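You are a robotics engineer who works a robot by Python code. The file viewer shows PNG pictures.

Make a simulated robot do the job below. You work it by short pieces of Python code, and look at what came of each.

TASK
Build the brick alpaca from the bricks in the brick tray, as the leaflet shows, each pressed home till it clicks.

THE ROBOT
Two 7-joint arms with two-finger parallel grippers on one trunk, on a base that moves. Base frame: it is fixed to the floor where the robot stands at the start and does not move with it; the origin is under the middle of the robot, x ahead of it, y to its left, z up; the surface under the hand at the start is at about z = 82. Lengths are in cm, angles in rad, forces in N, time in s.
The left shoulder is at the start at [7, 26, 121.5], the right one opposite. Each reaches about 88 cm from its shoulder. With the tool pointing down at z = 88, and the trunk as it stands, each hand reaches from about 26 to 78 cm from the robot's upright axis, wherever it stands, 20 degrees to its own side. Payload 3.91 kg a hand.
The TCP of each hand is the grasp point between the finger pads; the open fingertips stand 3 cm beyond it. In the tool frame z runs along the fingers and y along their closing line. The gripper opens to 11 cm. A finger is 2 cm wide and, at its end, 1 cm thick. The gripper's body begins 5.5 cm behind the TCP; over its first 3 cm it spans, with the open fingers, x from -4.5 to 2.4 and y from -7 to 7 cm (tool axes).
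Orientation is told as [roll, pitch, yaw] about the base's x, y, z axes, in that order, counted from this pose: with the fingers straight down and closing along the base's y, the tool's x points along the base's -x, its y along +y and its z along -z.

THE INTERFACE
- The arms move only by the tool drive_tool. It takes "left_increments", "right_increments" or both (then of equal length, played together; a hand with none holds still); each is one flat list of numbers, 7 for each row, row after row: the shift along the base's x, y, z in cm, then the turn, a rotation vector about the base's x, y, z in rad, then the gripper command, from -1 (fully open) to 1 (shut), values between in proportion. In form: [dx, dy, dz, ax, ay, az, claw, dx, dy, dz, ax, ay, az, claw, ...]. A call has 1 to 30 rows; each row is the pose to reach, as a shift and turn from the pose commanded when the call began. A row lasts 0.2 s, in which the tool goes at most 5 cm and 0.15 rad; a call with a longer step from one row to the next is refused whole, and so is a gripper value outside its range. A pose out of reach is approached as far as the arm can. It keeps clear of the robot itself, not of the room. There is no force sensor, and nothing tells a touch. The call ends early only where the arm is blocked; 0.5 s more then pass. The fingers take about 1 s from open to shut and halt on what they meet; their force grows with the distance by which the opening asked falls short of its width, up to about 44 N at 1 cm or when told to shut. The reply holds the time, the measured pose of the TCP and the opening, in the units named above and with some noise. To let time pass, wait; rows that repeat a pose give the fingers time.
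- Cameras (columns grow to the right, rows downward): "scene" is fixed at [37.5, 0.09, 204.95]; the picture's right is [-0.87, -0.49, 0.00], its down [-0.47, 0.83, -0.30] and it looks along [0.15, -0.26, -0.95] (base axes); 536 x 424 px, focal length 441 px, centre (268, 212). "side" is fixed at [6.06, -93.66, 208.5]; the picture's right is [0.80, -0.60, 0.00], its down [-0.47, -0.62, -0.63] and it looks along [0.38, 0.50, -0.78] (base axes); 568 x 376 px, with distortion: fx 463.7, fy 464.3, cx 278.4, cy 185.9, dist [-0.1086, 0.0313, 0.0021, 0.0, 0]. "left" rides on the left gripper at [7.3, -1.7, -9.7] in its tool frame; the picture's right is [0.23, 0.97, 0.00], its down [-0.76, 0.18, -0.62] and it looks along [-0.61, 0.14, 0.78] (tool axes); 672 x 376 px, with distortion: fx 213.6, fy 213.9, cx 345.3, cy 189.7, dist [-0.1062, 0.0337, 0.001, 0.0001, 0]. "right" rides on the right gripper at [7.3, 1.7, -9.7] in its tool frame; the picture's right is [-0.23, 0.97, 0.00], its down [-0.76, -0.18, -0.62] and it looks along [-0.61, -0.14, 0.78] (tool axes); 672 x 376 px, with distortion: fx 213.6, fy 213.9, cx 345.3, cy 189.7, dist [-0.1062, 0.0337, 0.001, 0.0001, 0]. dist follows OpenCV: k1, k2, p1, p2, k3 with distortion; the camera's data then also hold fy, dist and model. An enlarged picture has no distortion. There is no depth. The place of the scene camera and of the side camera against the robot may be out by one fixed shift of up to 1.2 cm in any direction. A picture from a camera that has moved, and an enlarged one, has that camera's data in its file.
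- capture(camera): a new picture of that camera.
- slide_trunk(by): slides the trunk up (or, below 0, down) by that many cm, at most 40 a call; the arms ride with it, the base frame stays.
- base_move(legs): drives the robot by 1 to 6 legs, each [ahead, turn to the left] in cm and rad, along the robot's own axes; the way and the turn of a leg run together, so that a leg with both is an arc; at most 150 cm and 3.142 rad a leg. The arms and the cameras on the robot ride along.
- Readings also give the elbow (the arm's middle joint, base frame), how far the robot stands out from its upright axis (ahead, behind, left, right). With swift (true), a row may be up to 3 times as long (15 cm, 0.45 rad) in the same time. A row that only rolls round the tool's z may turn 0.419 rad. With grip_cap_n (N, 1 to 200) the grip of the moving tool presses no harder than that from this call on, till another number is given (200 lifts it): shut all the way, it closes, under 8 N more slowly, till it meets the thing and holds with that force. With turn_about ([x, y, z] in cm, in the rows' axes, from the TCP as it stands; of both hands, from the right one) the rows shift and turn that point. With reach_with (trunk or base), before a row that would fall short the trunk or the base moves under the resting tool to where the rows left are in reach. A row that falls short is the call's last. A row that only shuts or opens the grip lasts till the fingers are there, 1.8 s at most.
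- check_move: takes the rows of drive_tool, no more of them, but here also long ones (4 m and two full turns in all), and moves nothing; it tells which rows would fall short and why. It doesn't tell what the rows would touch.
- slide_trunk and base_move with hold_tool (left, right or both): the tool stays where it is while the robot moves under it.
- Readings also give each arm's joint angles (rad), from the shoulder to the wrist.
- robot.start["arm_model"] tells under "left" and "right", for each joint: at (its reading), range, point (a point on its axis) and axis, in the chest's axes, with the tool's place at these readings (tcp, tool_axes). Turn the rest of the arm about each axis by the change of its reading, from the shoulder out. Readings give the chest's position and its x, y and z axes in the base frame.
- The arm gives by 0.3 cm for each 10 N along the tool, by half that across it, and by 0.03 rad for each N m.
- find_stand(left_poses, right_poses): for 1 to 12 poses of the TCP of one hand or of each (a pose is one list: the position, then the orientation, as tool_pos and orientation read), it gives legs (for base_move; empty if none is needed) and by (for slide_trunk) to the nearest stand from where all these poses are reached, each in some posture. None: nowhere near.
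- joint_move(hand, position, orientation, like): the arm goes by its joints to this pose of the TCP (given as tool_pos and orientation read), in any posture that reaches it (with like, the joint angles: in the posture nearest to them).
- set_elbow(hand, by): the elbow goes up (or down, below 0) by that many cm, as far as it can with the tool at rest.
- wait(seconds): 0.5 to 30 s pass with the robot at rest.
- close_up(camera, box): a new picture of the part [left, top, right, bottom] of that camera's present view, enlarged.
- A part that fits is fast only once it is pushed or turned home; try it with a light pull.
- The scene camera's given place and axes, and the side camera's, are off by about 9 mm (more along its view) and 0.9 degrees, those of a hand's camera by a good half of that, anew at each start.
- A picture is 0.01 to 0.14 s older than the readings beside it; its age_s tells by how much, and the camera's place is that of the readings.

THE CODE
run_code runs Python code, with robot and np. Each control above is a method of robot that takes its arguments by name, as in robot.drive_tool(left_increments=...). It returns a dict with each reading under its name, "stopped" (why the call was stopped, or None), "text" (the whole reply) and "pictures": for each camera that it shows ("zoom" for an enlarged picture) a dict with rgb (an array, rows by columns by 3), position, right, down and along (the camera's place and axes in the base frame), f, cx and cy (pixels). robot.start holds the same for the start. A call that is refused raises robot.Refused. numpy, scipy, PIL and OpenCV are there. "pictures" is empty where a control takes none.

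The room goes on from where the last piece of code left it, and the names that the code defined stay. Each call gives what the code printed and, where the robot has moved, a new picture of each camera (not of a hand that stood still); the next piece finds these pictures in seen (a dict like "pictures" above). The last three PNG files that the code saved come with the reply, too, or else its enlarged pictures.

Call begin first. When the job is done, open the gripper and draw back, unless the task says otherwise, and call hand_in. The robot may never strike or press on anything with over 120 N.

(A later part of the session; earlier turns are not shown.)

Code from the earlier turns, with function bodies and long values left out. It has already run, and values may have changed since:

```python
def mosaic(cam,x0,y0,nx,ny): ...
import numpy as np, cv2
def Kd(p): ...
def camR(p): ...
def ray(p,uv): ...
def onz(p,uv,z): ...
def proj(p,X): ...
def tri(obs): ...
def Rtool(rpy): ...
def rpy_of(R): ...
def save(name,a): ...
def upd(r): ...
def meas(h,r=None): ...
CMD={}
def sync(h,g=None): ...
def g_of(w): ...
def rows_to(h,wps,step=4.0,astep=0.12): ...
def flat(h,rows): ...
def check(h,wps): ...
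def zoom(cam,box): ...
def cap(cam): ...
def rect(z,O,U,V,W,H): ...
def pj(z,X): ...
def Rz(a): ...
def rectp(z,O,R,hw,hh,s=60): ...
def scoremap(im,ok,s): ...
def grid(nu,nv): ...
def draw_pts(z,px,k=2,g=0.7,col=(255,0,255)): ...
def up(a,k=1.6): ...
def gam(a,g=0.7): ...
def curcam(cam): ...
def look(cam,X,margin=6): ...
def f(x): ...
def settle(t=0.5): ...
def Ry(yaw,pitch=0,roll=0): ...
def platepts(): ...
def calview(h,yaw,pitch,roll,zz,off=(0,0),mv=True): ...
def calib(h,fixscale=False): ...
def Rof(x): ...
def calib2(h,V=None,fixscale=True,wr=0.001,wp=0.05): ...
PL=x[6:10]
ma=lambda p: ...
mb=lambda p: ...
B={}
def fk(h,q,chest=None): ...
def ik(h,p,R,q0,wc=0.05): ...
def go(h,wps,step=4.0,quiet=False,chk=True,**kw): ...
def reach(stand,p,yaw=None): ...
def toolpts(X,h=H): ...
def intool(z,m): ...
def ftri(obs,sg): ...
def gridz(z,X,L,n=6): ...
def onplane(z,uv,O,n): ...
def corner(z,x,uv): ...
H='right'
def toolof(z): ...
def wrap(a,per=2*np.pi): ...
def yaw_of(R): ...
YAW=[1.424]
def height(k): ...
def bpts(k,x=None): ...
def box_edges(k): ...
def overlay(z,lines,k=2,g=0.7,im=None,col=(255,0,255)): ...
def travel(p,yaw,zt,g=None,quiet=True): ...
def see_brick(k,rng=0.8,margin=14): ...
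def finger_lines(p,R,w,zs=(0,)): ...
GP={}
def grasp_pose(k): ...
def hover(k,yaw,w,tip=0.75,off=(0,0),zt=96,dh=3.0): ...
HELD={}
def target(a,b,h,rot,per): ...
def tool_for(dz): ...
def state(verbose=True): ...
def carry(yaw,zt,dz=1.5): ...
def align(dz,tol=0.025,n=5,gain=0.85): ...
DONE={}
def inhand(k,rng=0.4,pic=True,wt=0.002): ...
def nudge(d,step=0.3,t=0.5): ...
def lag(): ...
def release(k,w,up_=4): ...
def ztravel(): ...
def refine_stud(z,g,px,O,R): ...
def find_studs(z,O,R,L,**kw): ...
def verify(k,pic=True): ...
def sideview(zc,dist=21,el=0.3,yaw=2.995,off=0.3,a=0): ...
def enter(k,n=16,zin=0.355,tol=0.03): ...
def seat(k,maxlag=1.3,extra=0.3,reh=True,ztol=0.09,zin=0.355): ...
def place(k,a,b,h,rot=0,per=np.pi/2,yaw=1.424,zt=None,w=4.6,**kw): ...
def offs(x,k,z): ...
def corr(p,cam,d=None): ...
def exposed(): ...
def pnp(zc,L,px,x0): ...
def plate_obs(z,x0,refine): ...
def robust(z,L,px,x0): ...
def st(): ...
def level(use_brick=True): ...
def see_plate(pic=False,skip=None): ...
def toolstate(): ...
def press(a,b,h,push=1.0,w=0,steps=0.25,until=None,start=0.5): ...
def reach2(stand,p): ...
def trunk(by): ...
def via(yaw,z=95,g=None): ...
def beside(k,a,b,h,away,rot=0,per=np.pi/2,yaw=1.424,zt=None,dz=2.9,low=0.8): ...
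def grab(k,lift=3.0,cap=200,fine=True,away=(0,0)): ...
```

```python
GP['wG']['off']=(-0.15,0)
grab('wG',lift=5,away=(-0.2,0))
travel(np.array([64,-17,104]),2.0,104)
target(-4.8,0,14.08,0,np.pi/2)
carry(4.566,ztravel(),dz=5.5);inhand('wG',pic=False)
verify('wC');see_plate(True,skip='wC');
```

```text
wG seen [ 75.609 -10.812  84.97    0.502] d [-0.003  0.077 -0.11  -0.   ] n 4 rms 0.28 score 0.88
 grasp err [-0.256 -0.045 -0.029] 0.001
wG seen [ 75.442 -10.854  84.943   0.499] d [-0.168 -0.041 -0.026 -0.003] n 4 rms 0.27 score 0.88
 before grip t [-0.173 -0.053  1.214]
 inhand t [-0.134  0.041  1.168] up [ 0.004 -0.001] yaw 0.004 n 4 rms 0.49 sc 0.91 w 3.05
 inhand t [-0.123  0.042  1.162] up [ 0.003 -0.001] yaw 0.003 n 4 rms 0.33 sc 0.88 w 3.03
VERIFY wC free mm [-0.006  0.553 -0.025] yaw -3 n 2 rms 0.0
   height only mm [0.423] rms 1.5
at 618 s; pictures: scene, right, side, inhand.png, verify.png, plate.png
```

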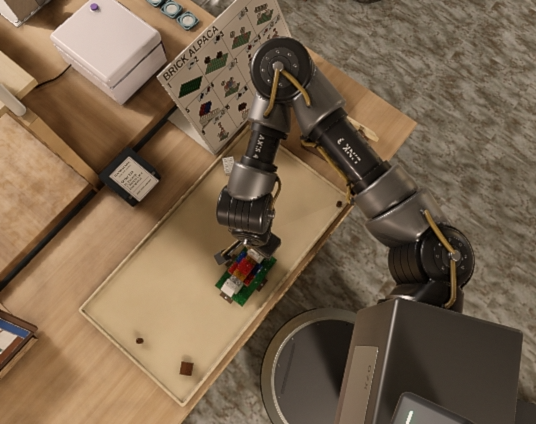

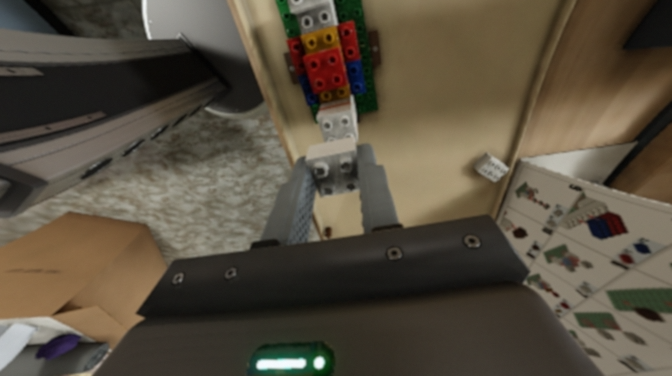

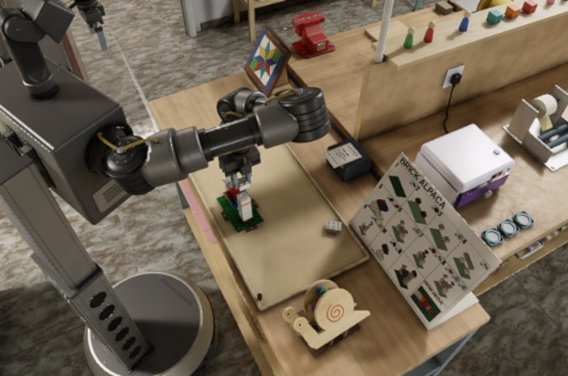

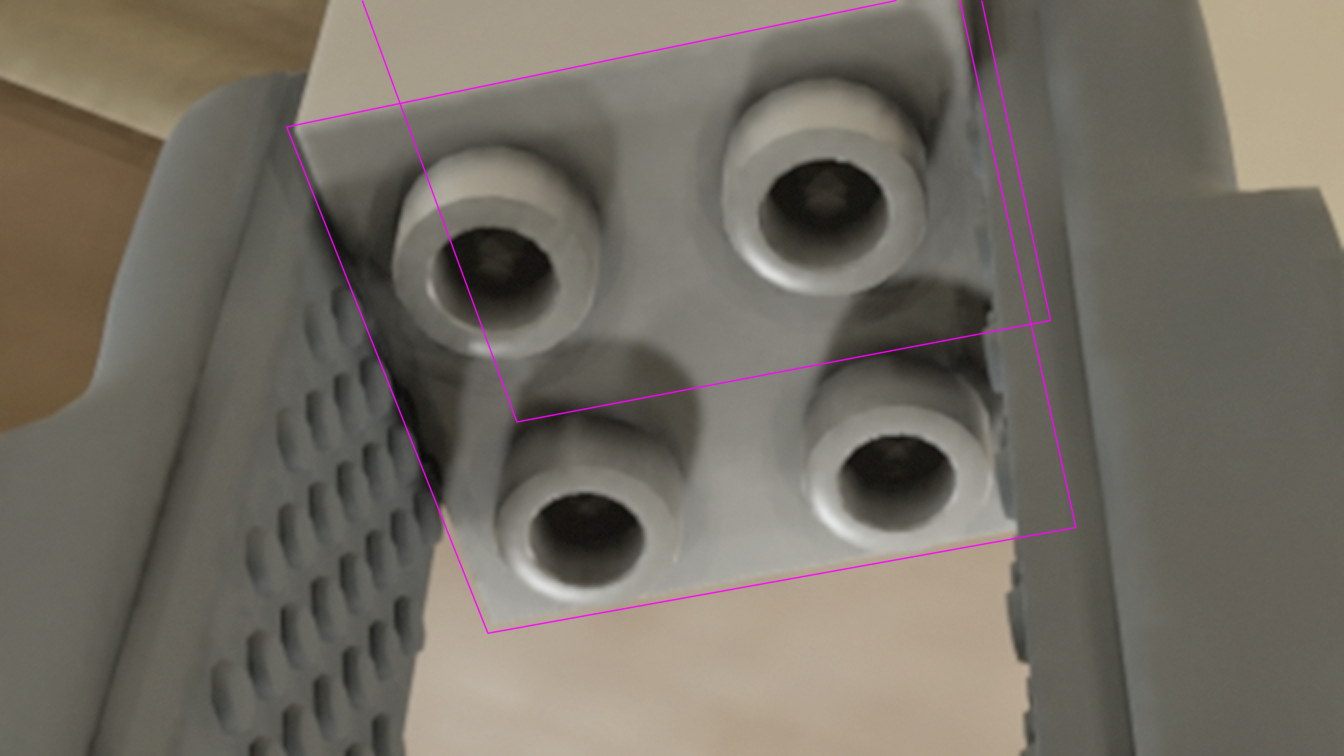

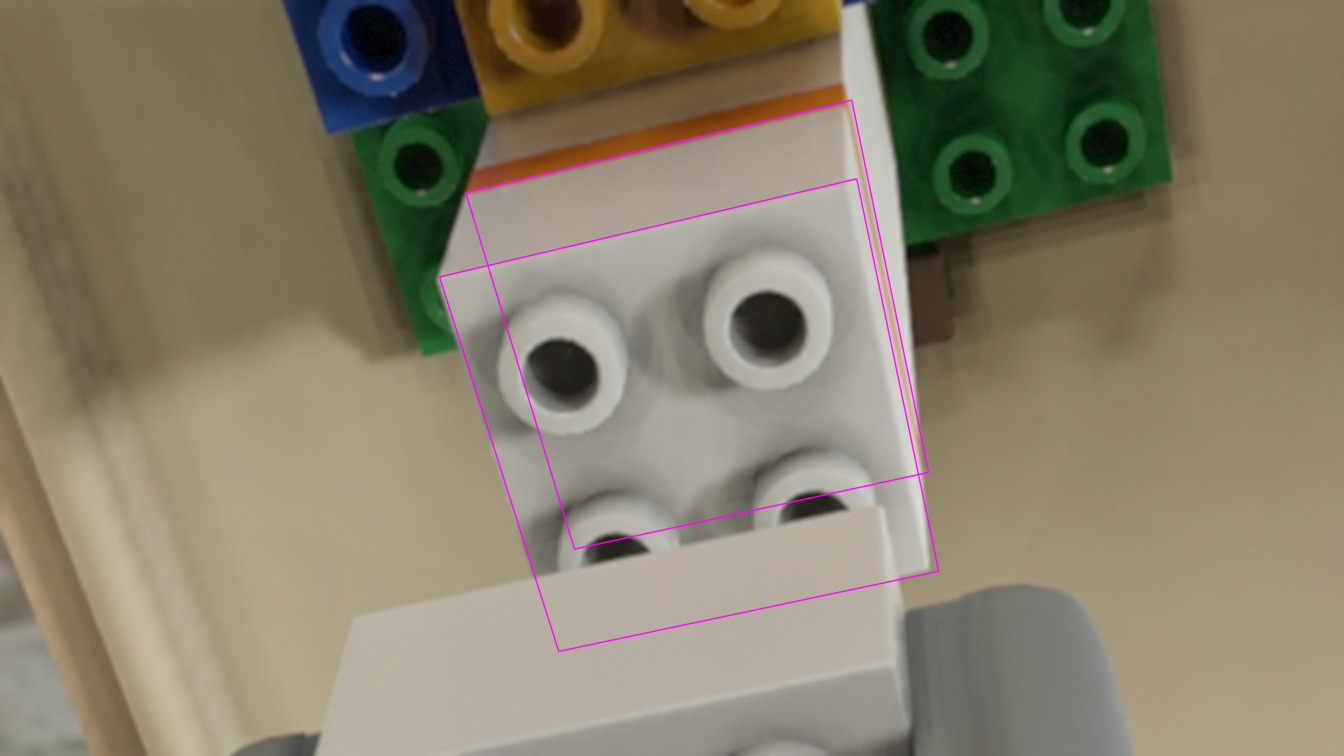

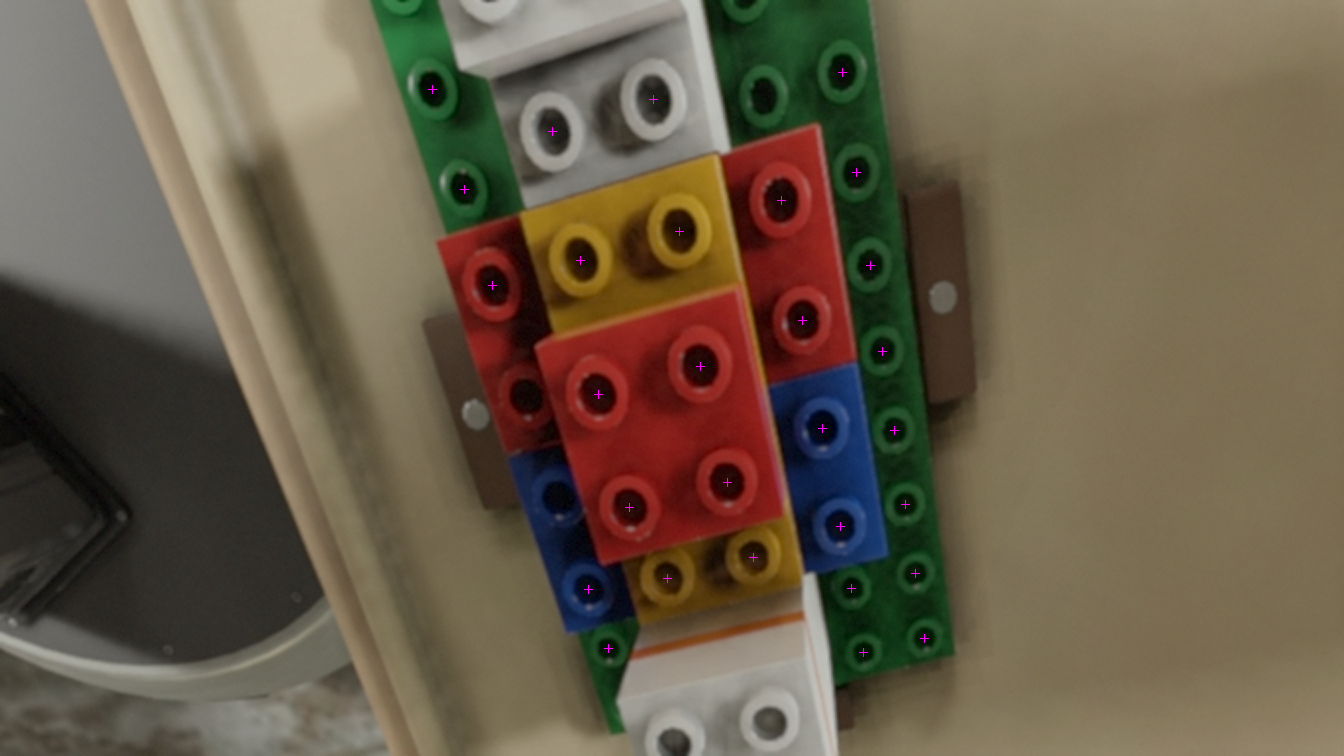

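```python
DONE['wC']=(DONE['wC'][0]+[0,0.055,0],0)
target(-4.8,0.05,14.08,0,np.pi/2)
nudge([0,0,-4],step=1.5)
align(0.7,tol=0.08,n=2,gain=0.7)
seat('wG',zin=0.34,extra=0.5)
```

```text
brick-target mm [-1.364 -1.509 13.573] yaw -3 tooltilt [ -0. -11.] | n 11+15 rms 0.15 | read-cmd mm [ 1.247 -0.605 -1.201]
 brick-target mm [ 0.312 -0.232  7.056] yaw 6 tooltilt [ -1. -10.] | n 11+15 rms 0.14 | read-cmd mm [ 0.36   0.709 -0.737]
 brick-target mm [ 0.621 -0.41   7.006] yaw -3 tooltilt [ -0. -11.] | n 11+15 rms 0.14 | read-cmd mm [ 2.43   0.014 -1.149]
 brick-target mm [ 0.587 -0.433  7.017] yaw -3 tooltilt [ -1. -11.] | n 12+15 rms 0.14 | read-cmd mm [ 2.43   0.014 -1.149]
 brick-target mm [-0.741 -0.179  4.713] yaw -3 tooltilt [ -0. -11.] | n 12+15 rms 0.16 | read-cmd mm [1.141 0.162 0.141]
 brick-target mm [-0.776 -0.289  4.898] yaw -3 tooltilt [ -0. -11.] | n 12+15 rms 0.16 | read-cmd mm [ 1.198 -0.159  0.432]
 brick-target mm [ 0.09  -0.129  3.777] yaw 1 tooltilt [  0. -11.] | n 12+15 rms 0.13 | read-cmd mm [ 1.082  0.118 -1.492]
 brick-target mm [ 0.078 -0.087  3.399] yaw 0 tooltilt [  0. -10.] | n 10+15 rms 0.15 | read-cmd mm [ 1.181  0.194 -0.792]
 inhand t [-0.122  0.039  1.168] up [ 0.002 -0.001] yaw 0.005 n 4 rms 0.18 sc 0.87 w 3.02
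 brick-target mm [ 0.142 -0.036  2.93 ] yaw -2 tooltilt [ 1. -9.] | n 11+15 rms 0.12 | read-cmd mm [0.56  0.409 0.521]
 inhand t [-0.122  0.039  1.166] up [ 0.002 -0.001] yaw 0.004 n 4 rms 0.22 sc 0.87 w 3.02
 brick-target mm [ 0.181 -0.17   1.14 ] yaw -1 tooltilt [ 1. -8.] | n 12+16 rms 0.17 | read-cmd mm [ 1.024 -0.245  2.734]
 inhand t [-0.124  0.038  1.169] up [ 0.002 -0.001] yaw 0.005 n 4 rms 0.2 sc 0.87 w 3.02
 brick-target mm [ 0.158 -0.095  0.069] yaw -1 tooltilt [ 0. -6.] | n 12+15 rms 0.15 | read-cmd mm [1.073 1.282 3.437]
 brick-target mm [ 0.194  0.062 -0.045] yaw -1 tooltilt [-0.  3.] | n 12+14 rms 0.14 | read-cmd mm [1.646 0.434 7.757]
at 629 s; pictures: scene, right, side, 1690_zoom.png, 1691_zoom.png, 1695_zoom.png
```

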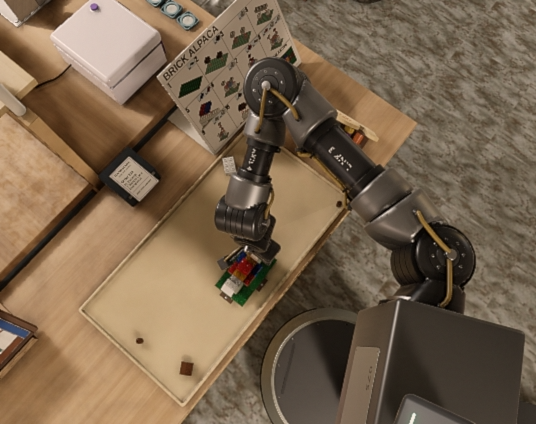

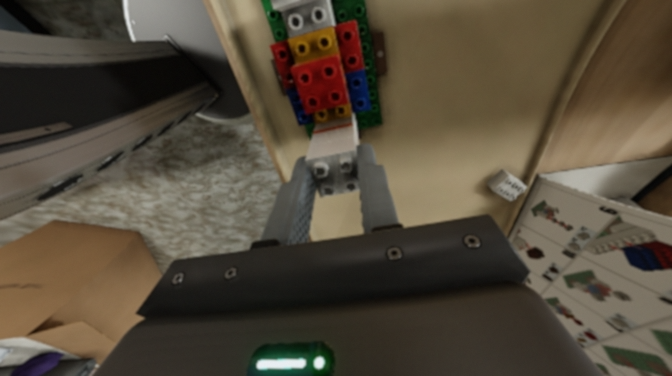

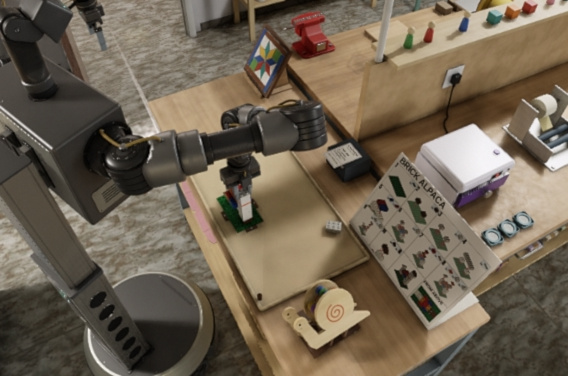

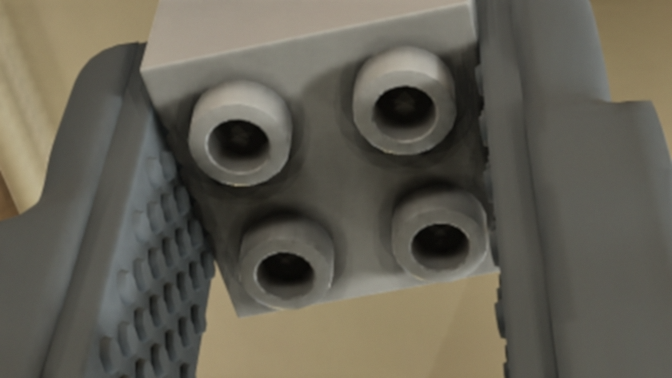

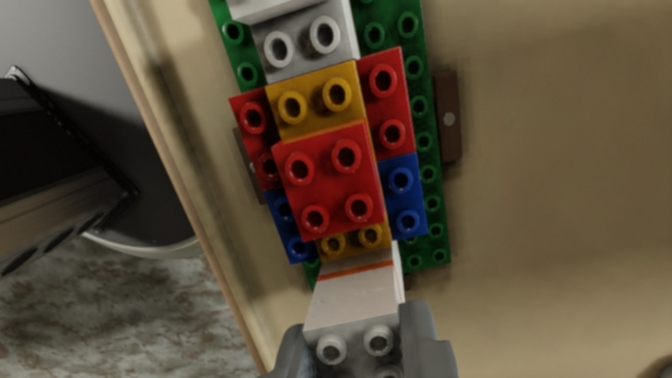

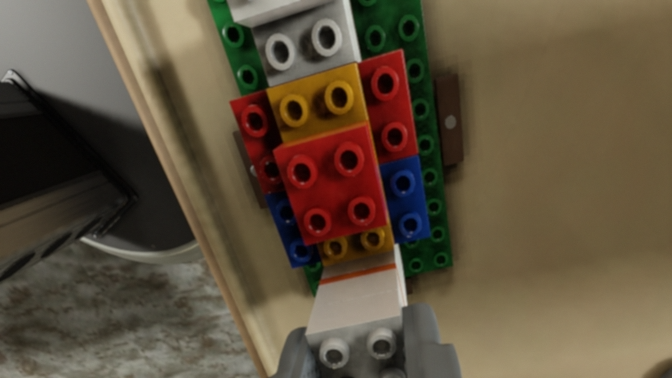

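```python
release('wG',4.4)
def sidelook(zc,a,dist=20,el=0.15,ext=(3,4),name='side.png',off=0.35):
    p,R,C=sideview(zc,dist=dist,el=el,a=a,off=off);print(p)
    travel(np.r_[p[:2]+[3,0],ztravel()],2.995,ztravel(),g=-1)
    go(H,[dict(p=np.r_[p[:2]+[3,0],max(p[2]+2,104)],R=R),dict(p=p+[3,0,0]),dict(p=p)]);settle()
    z=look(H,C+np.array([[sa*ext[0],0,sz*ext[1]] for sa in(-1,1) for sz in(-1,1)])@Rz(PL[3]).T,2)
    save(name,up(gam(z['rgb'][::-1,::-1],0.9),2));return z
def unside():
    p=CMD[H]['p']+[4,0,0];go(H,[dict(p=p),dict(p=np.r_[p[:2],max(p[2],106)]),dict(R=Ry(2.995))],quiet=True);YAW[0]=2.995
z=sidelook(10.5,-4.8,dist=21,el=0.1)
```

```text
VERIFY wG free mm [0.118 0.056 0.142] yaw -4 n 4 rms 0.1
   height only mm [-0.044] rms 0.35
[ 58.597 -16.573  98.58 ]
Traceback (most recent call last):
  File "code77", line 11, in <module>
    z=sidelook(10.5,-4.8,dist=21,el=0.1)
  File "code77", line 6, in sidelook
    go(H,[dict(p=np.r_[p[:2]+[3,0],max(p[2]+2,104)],R=R),dict(p=p+[3,0,0]),dict(p=p)]);settle()
    ~~^^^^^^^^^^^^^^^^^^^^^^^^^^^^^^^^^^^^^^^^^^^^^^^^^^^^^^^^^^^^^^^^^^^^^^^^^^^^^^^^
RuntimeError: not moved: right hand would fall short: row 8, 9, 10, 11, 12, 13 (row 8: joint 3, 5 at its end (1 is at the shoulder); short by 0.0 cm and 0.07 rad; another posture of the arm reaches the last pose; with reach_with the robot looks for a place from which the rows are in reach)
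at 637 s; pictures: scene, right, side, verify.png
```

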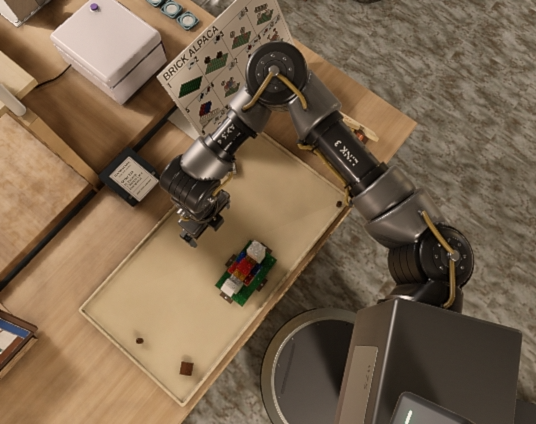

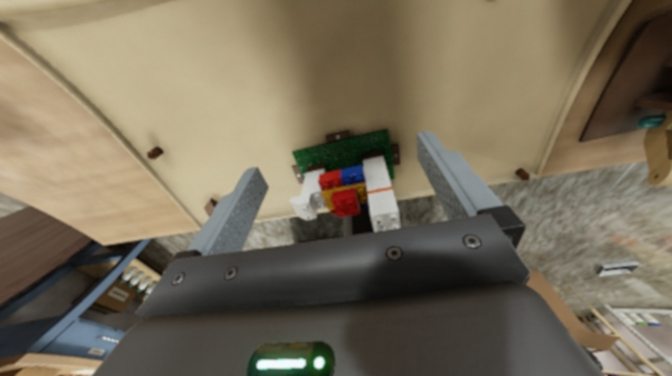

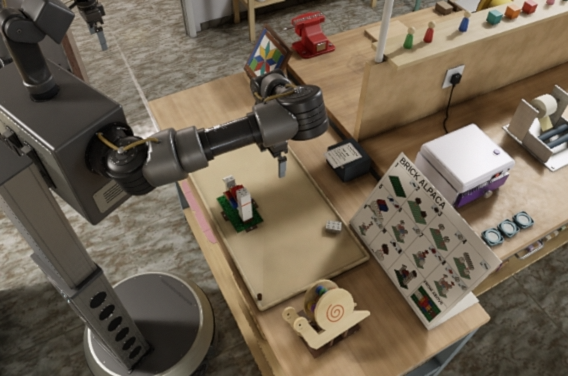

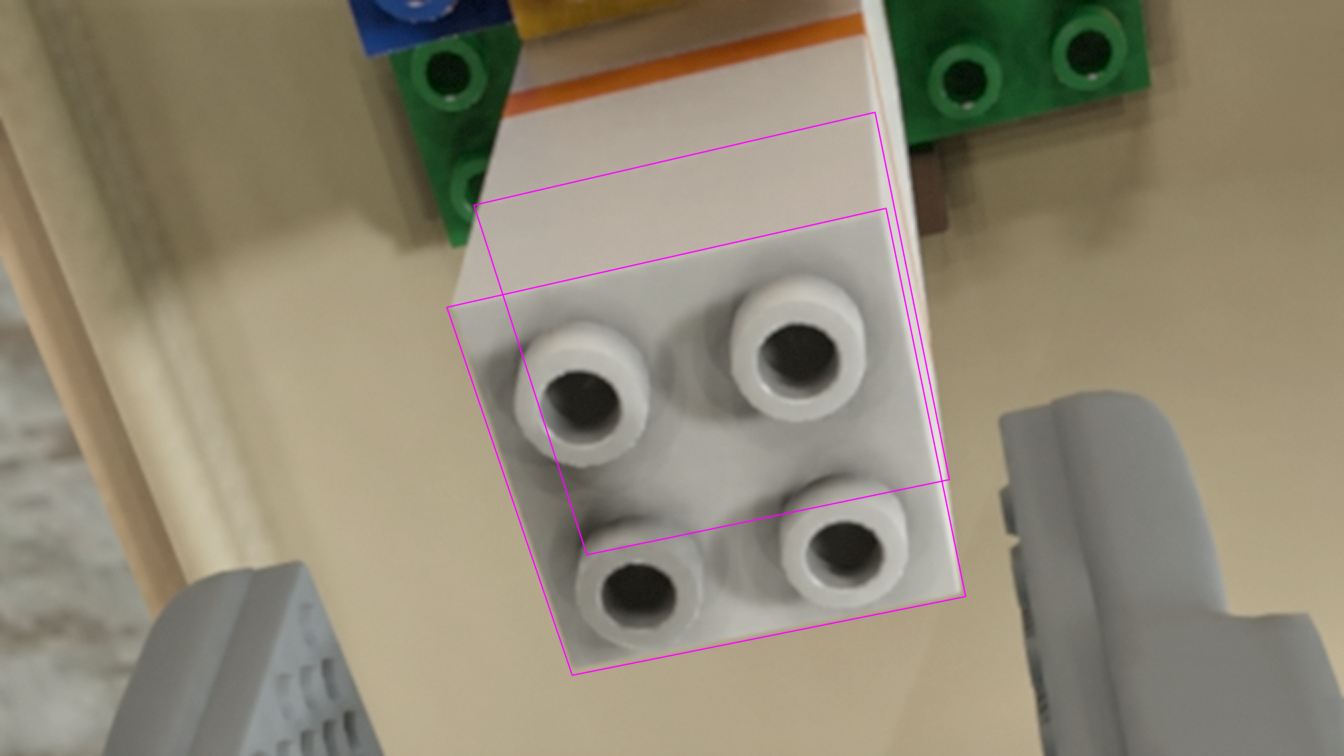

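```python
z=sidelook(10,-2,dist=22,el=0.18,off=0.68,ext=(5,4.5))
z=look(H,PL[:3]+np.array([[-4.8+sa*1.6,-1.6,11+sz*2] for sa in(-1,1) for sz in(-1,1)])@Rz(PL[3]).T,2);save('b.png',up(z['rgb'][::-1,::-1],2))
```

```text
[ 59.847 -13.927  94.866]
right t 641.2 pos [ 60.02 -14.12  94.85] err [ 0.173 -0.193 -0.016] rerr(mrad) [-2. -0.  3.] w 11.01
at 642 s; pictures: scene, right, side, side.png, b.png
```

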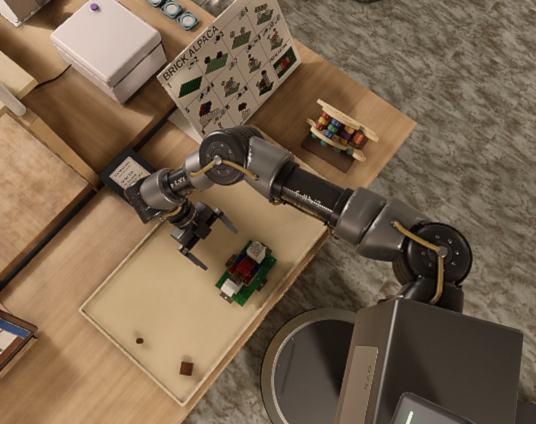

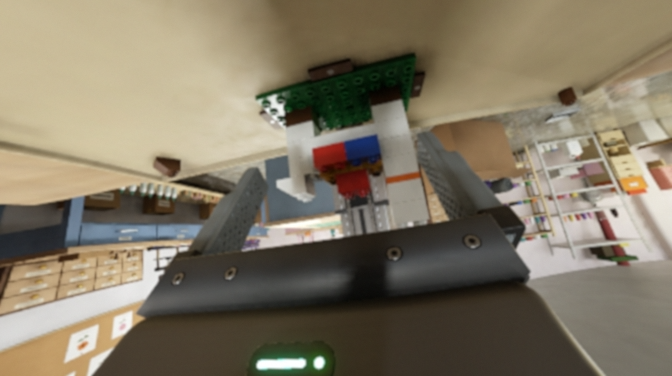

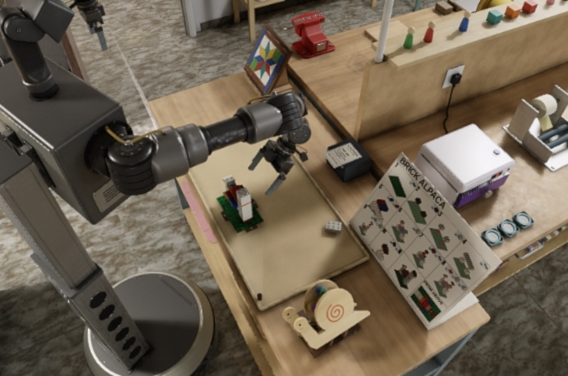

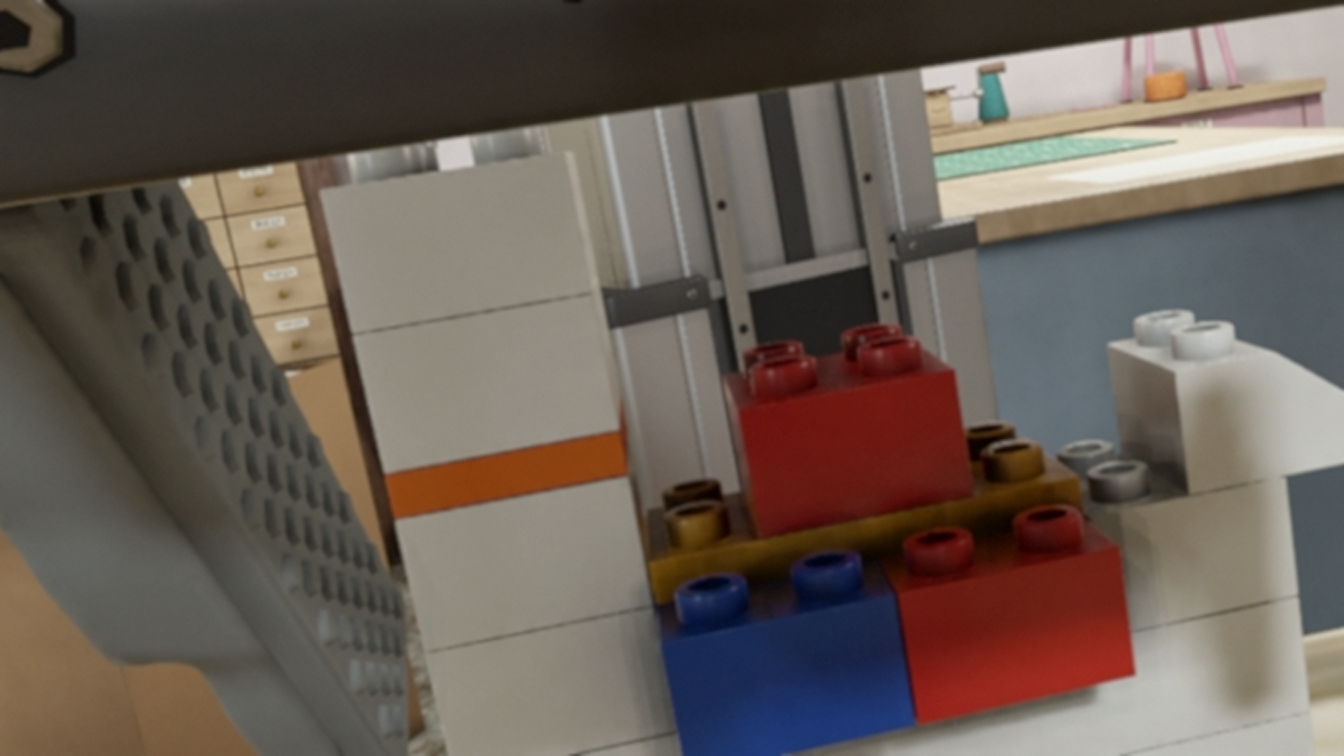

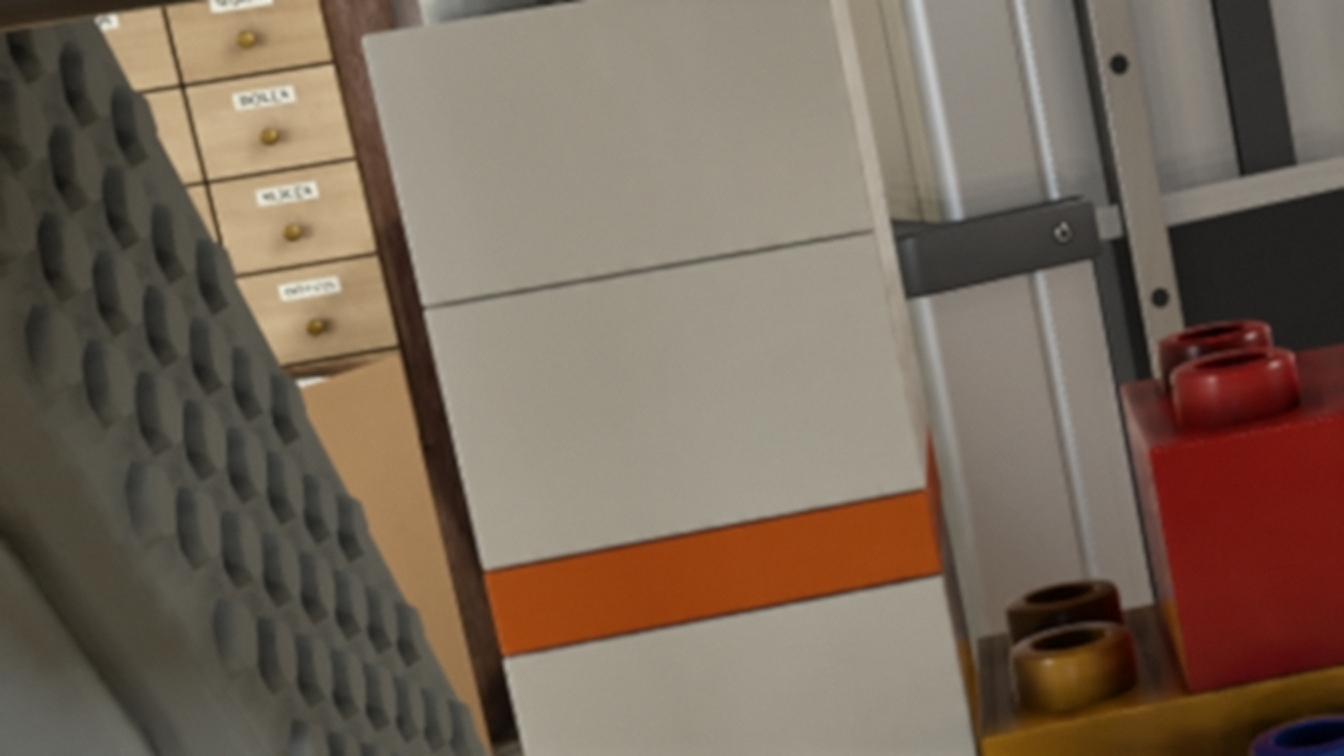

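```python
unside()
z=hover('w23',2.299,4.1,tip=0.5,off=(-0.6,0),zt=104,dh=4)
```

```text
w23 seen [ 70.463 -37.422  85.148   2.299] d [-0.023  0.068  0.198  0.001] n 6 rms 0.11 score 0.84
joints [1.491, 0.86, -2.222, 1.183, -0.887, 0.204, -0.065]
at 648 s; pictures: scene, right, side, hover.png
```

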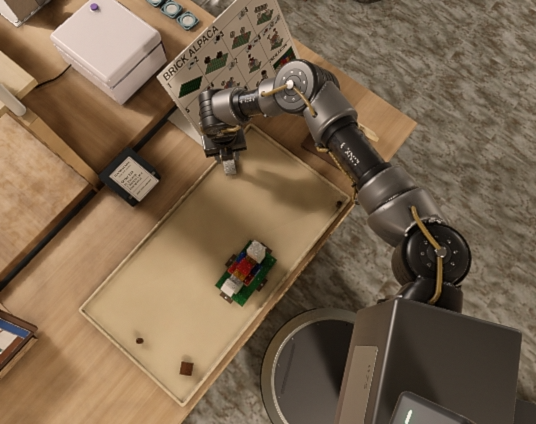

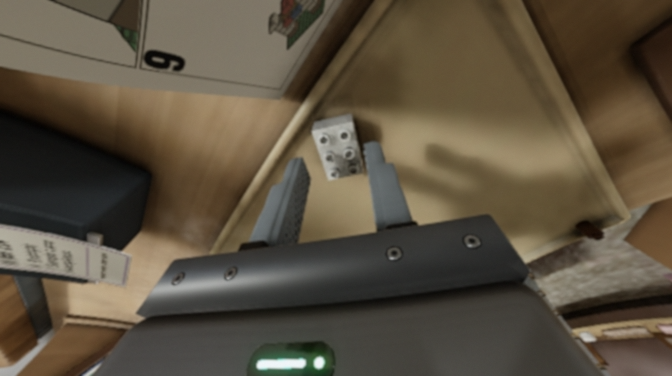

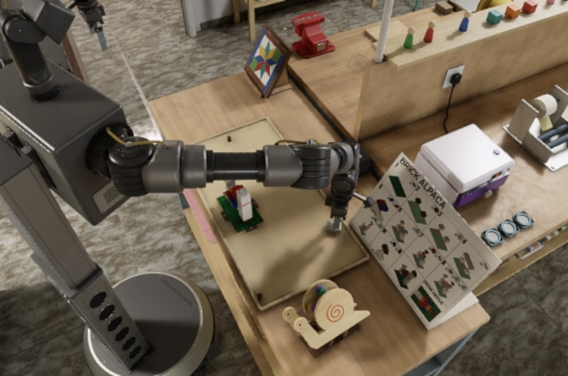

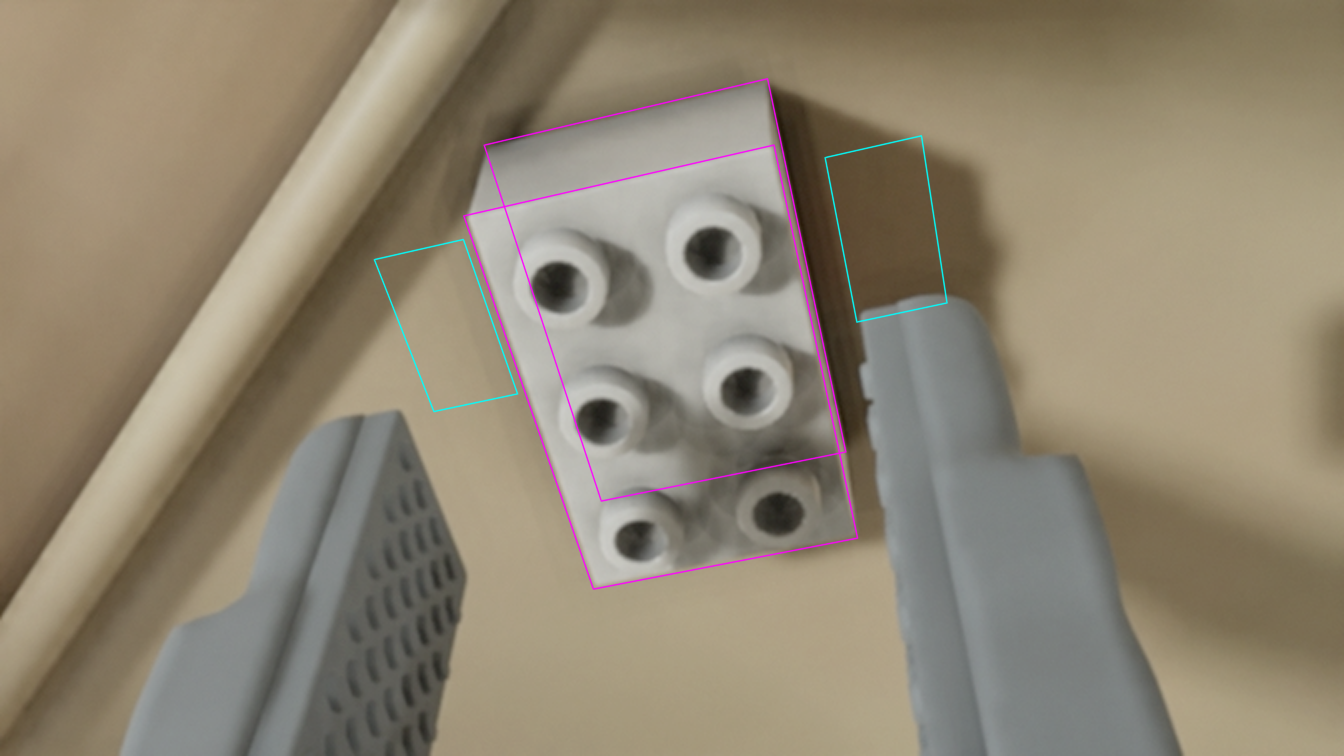

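```python
grab('w23',lift=6)
travel(np.array([63,-28,105]),3.0,105)
target(-5.6,0.055,16.0,0,np.pi)
carry(4.566,ztravel(),dz=1.6);inhand('w23',pic=False)
print('brick centre ahead of TCP by',-HELD['t'][0])
align(0.7,tol=0.08,n=2,gain=0.7)
seat('w23',zin=0.35,extra=0.35);release('w23',4.4)
```

```text
w23 seen [ 70.457 -37.34   84.993   2.3  ] d [-0.005  0.082 -0.155  0.   ] n 6 rms 0.32 score 0.8
 grasp err [-0.097 -0.072 -0.053] -0.003
w23 seen [ 70.416 -37.26   85.04    2.299] d [-0.041  0.08   0.047 -0.001] n 6 rms 0.2 score 0.81
 before grip t [-0.591 -0.062  1.284]
 inhand t [-0.623  0.033  1.295] up [-0.001 -0.   ] yaw 0.002 n 6 rms 0.21 sc 0.84 w 3.05
 inhand t [-0.623  0.039  1.293] up [-0.001 -0.   ] yaw 0.003 n 6 rms 0.15 sc 0.8 w 3.05
brick centre ahead of TCP by 0.6234129142403939
 brick-target mm [ 1.944 -0.199 15.811] yaw -4 tooltilt [ 4. -6.] | n 14+16 rms 0.13 | read-cmd mm [ 0.704  1.373 -1.006]
 brick-target mm [ 0.341 -0.042  7.172] yaw 4 tooltilt [ 1. -2.] | n 14+15 rms 0.12 | read-cmd mm [ 0.594  0.851 -0.573]
 brick-target mm [ 0.346 -0.059  7.049] yaw 4 tooltilt [ 1. -1.] | n 14+16 rms 0.15 | read-cmd mm [ 0.594  0.851 -0.573]
 brick-target mm [-0.352 -0.672  4.555] yaw 4 tooltilt [ 0. -1.] | n 14+17 rms 0.14 | read-cmd mm [ 1.528 -0.976 -0.125]
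 brick-target mm [-0.186  0.579  4.357] yaw 5 tooltilt [ 0. -1.] | n 14+17 rms 0.14 | read-cmd mm [0.59  0.756 0.117]
 brick-target mm [0.017 0.137 4.254] yaw 4 tooltilt [ 1. -2.] | n 14+15 rms 0.13 | read-cmd mm [0.8   0.849 0.216]
 brick-target mm [-0.095  0.04   3.283] yaw 3 tooltilt [ 1. -1.] | n 13+15 rms 0.11 | read-cmd mm [ 0.373 -0.014 -0.499]
 inhand t [-0.625  0.039  1.294] up [-0.001  0.   ] yaw 0.002 n 6 rms 0.17 sc 0.8 w 3.05
 brick-target mm [-0.027  0.079  2.814] yaw 4 tooltilt [1. 0.] | n 14+15 rms 0.13 | read-cmd mm [0.218 0.024 1.504]
 inhand t [-0.623  0.039  1.291] up [-0.001 -0.   ] yaw 0.002 n 6 rms 0.13 sc 0.8 w 3.05
 brick-target mm [-0.095  0.047  0.919] yaw 4 tooltilt [0. 1.] | n 14+15 rms 0.12 | read-cmd mm [ 0.285 -1.033  2.502]
 inhand t [-0.623  0.039  1.291] up [-0.001 -0.   ] yaw 0.002 n 6 rms 0.16 sc 0.8 w 3.05
 brick-target mm [-0.023  0.163 -0.29 ] yaw 3 tooltilt [3. 4.] | n 13+15 rms 0.13 | read-cmd mm [-0.076  1.197  2.483]
 brick-target mm [ 0.078  0.166 -0.272] yaw 4 tooltilt [4. 5.] | n 13+15 rms 0.14 | read-cmd mm [-0.267  1.326  5.894]
VERIFY w23 free mm [ 0.004  0.033 -0.055] yaw 1 n 6 rms 0.07
   height only mm [-0.046] rms 0.13
at 677 s; pictures: scene, right, side, inhand.png, verify.png
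```

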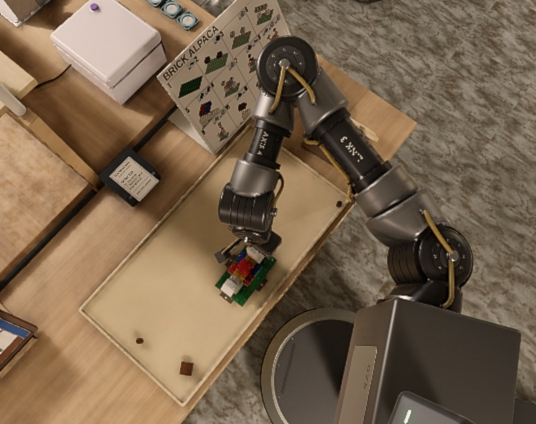

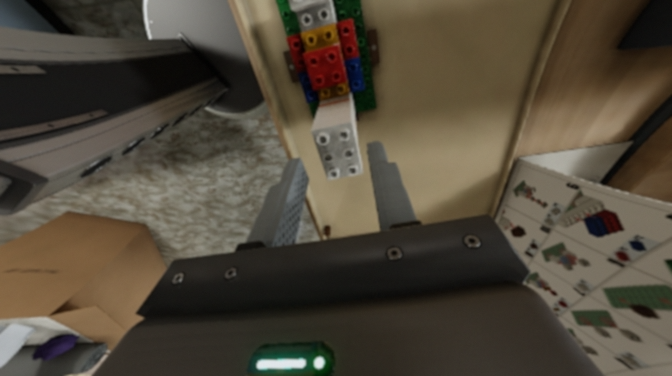

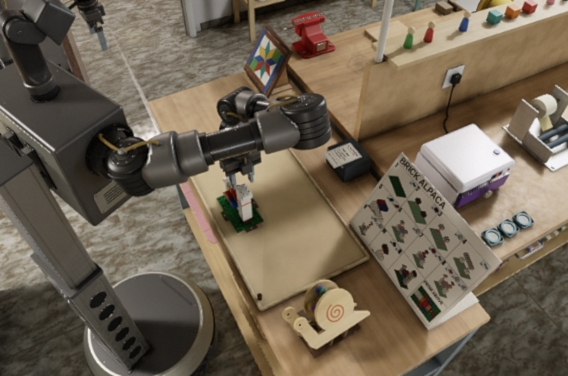

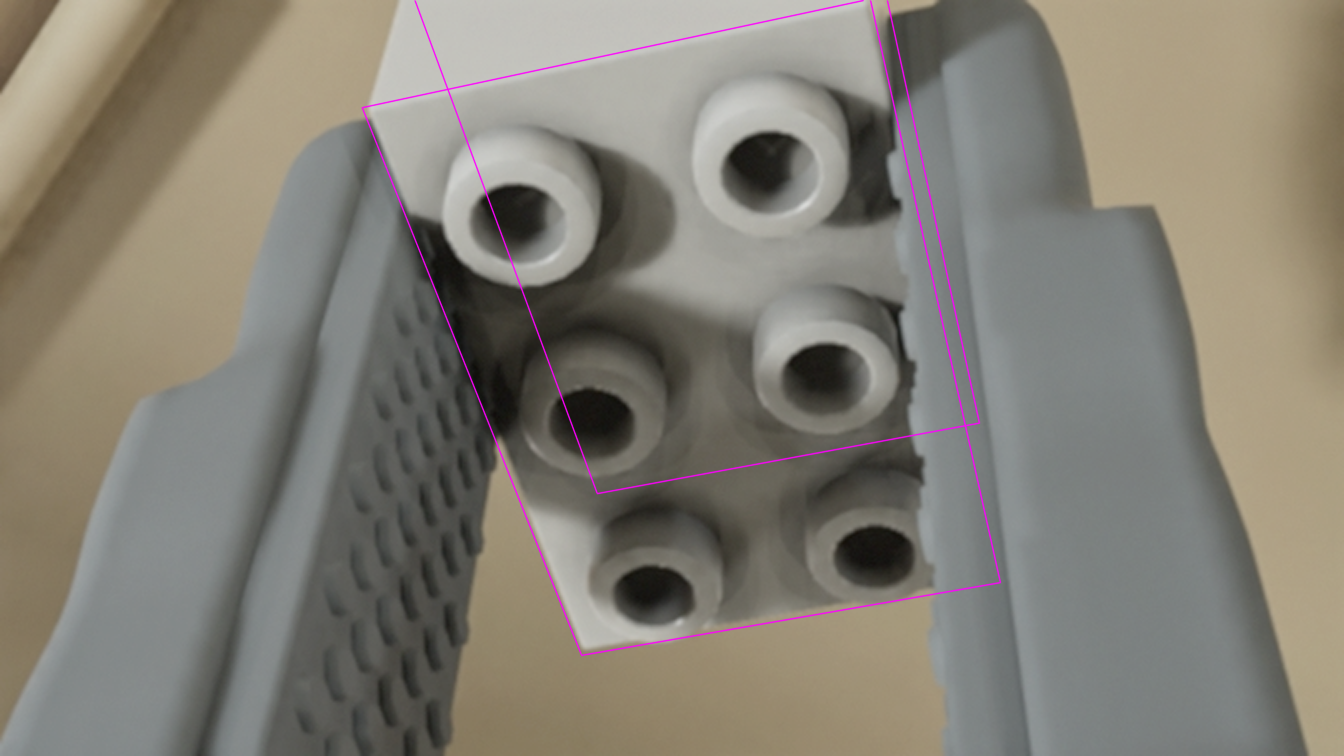

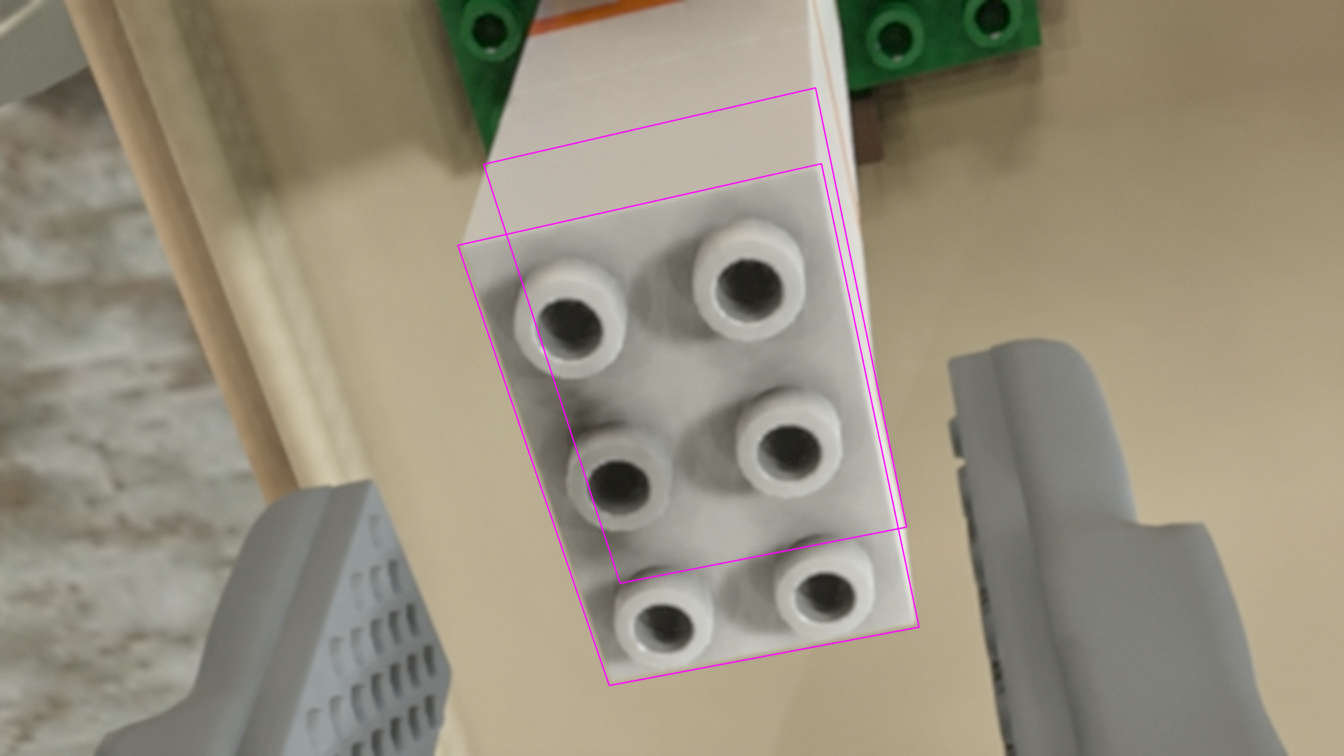

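```python
via(3.3,z=97)
z=hover('eA',2.976,2.4,tip=0.6,zt=94,dh=4)
save('b.png',up(gam(look(H,bpts('eA'),10)['rgb']),2))
```

```text
eA seen [ 37.109 -42.978  84.95    0.   ] d [-0.082 -0.053  0.     0.   ] n 1 rms 0.0 score 0.91
joints [1.384, 1.607, -2.297, 2.241, -0.78, -0.51, -0.74]
at 685 s; pictures: scene, right, side, hover.png, b.png
```

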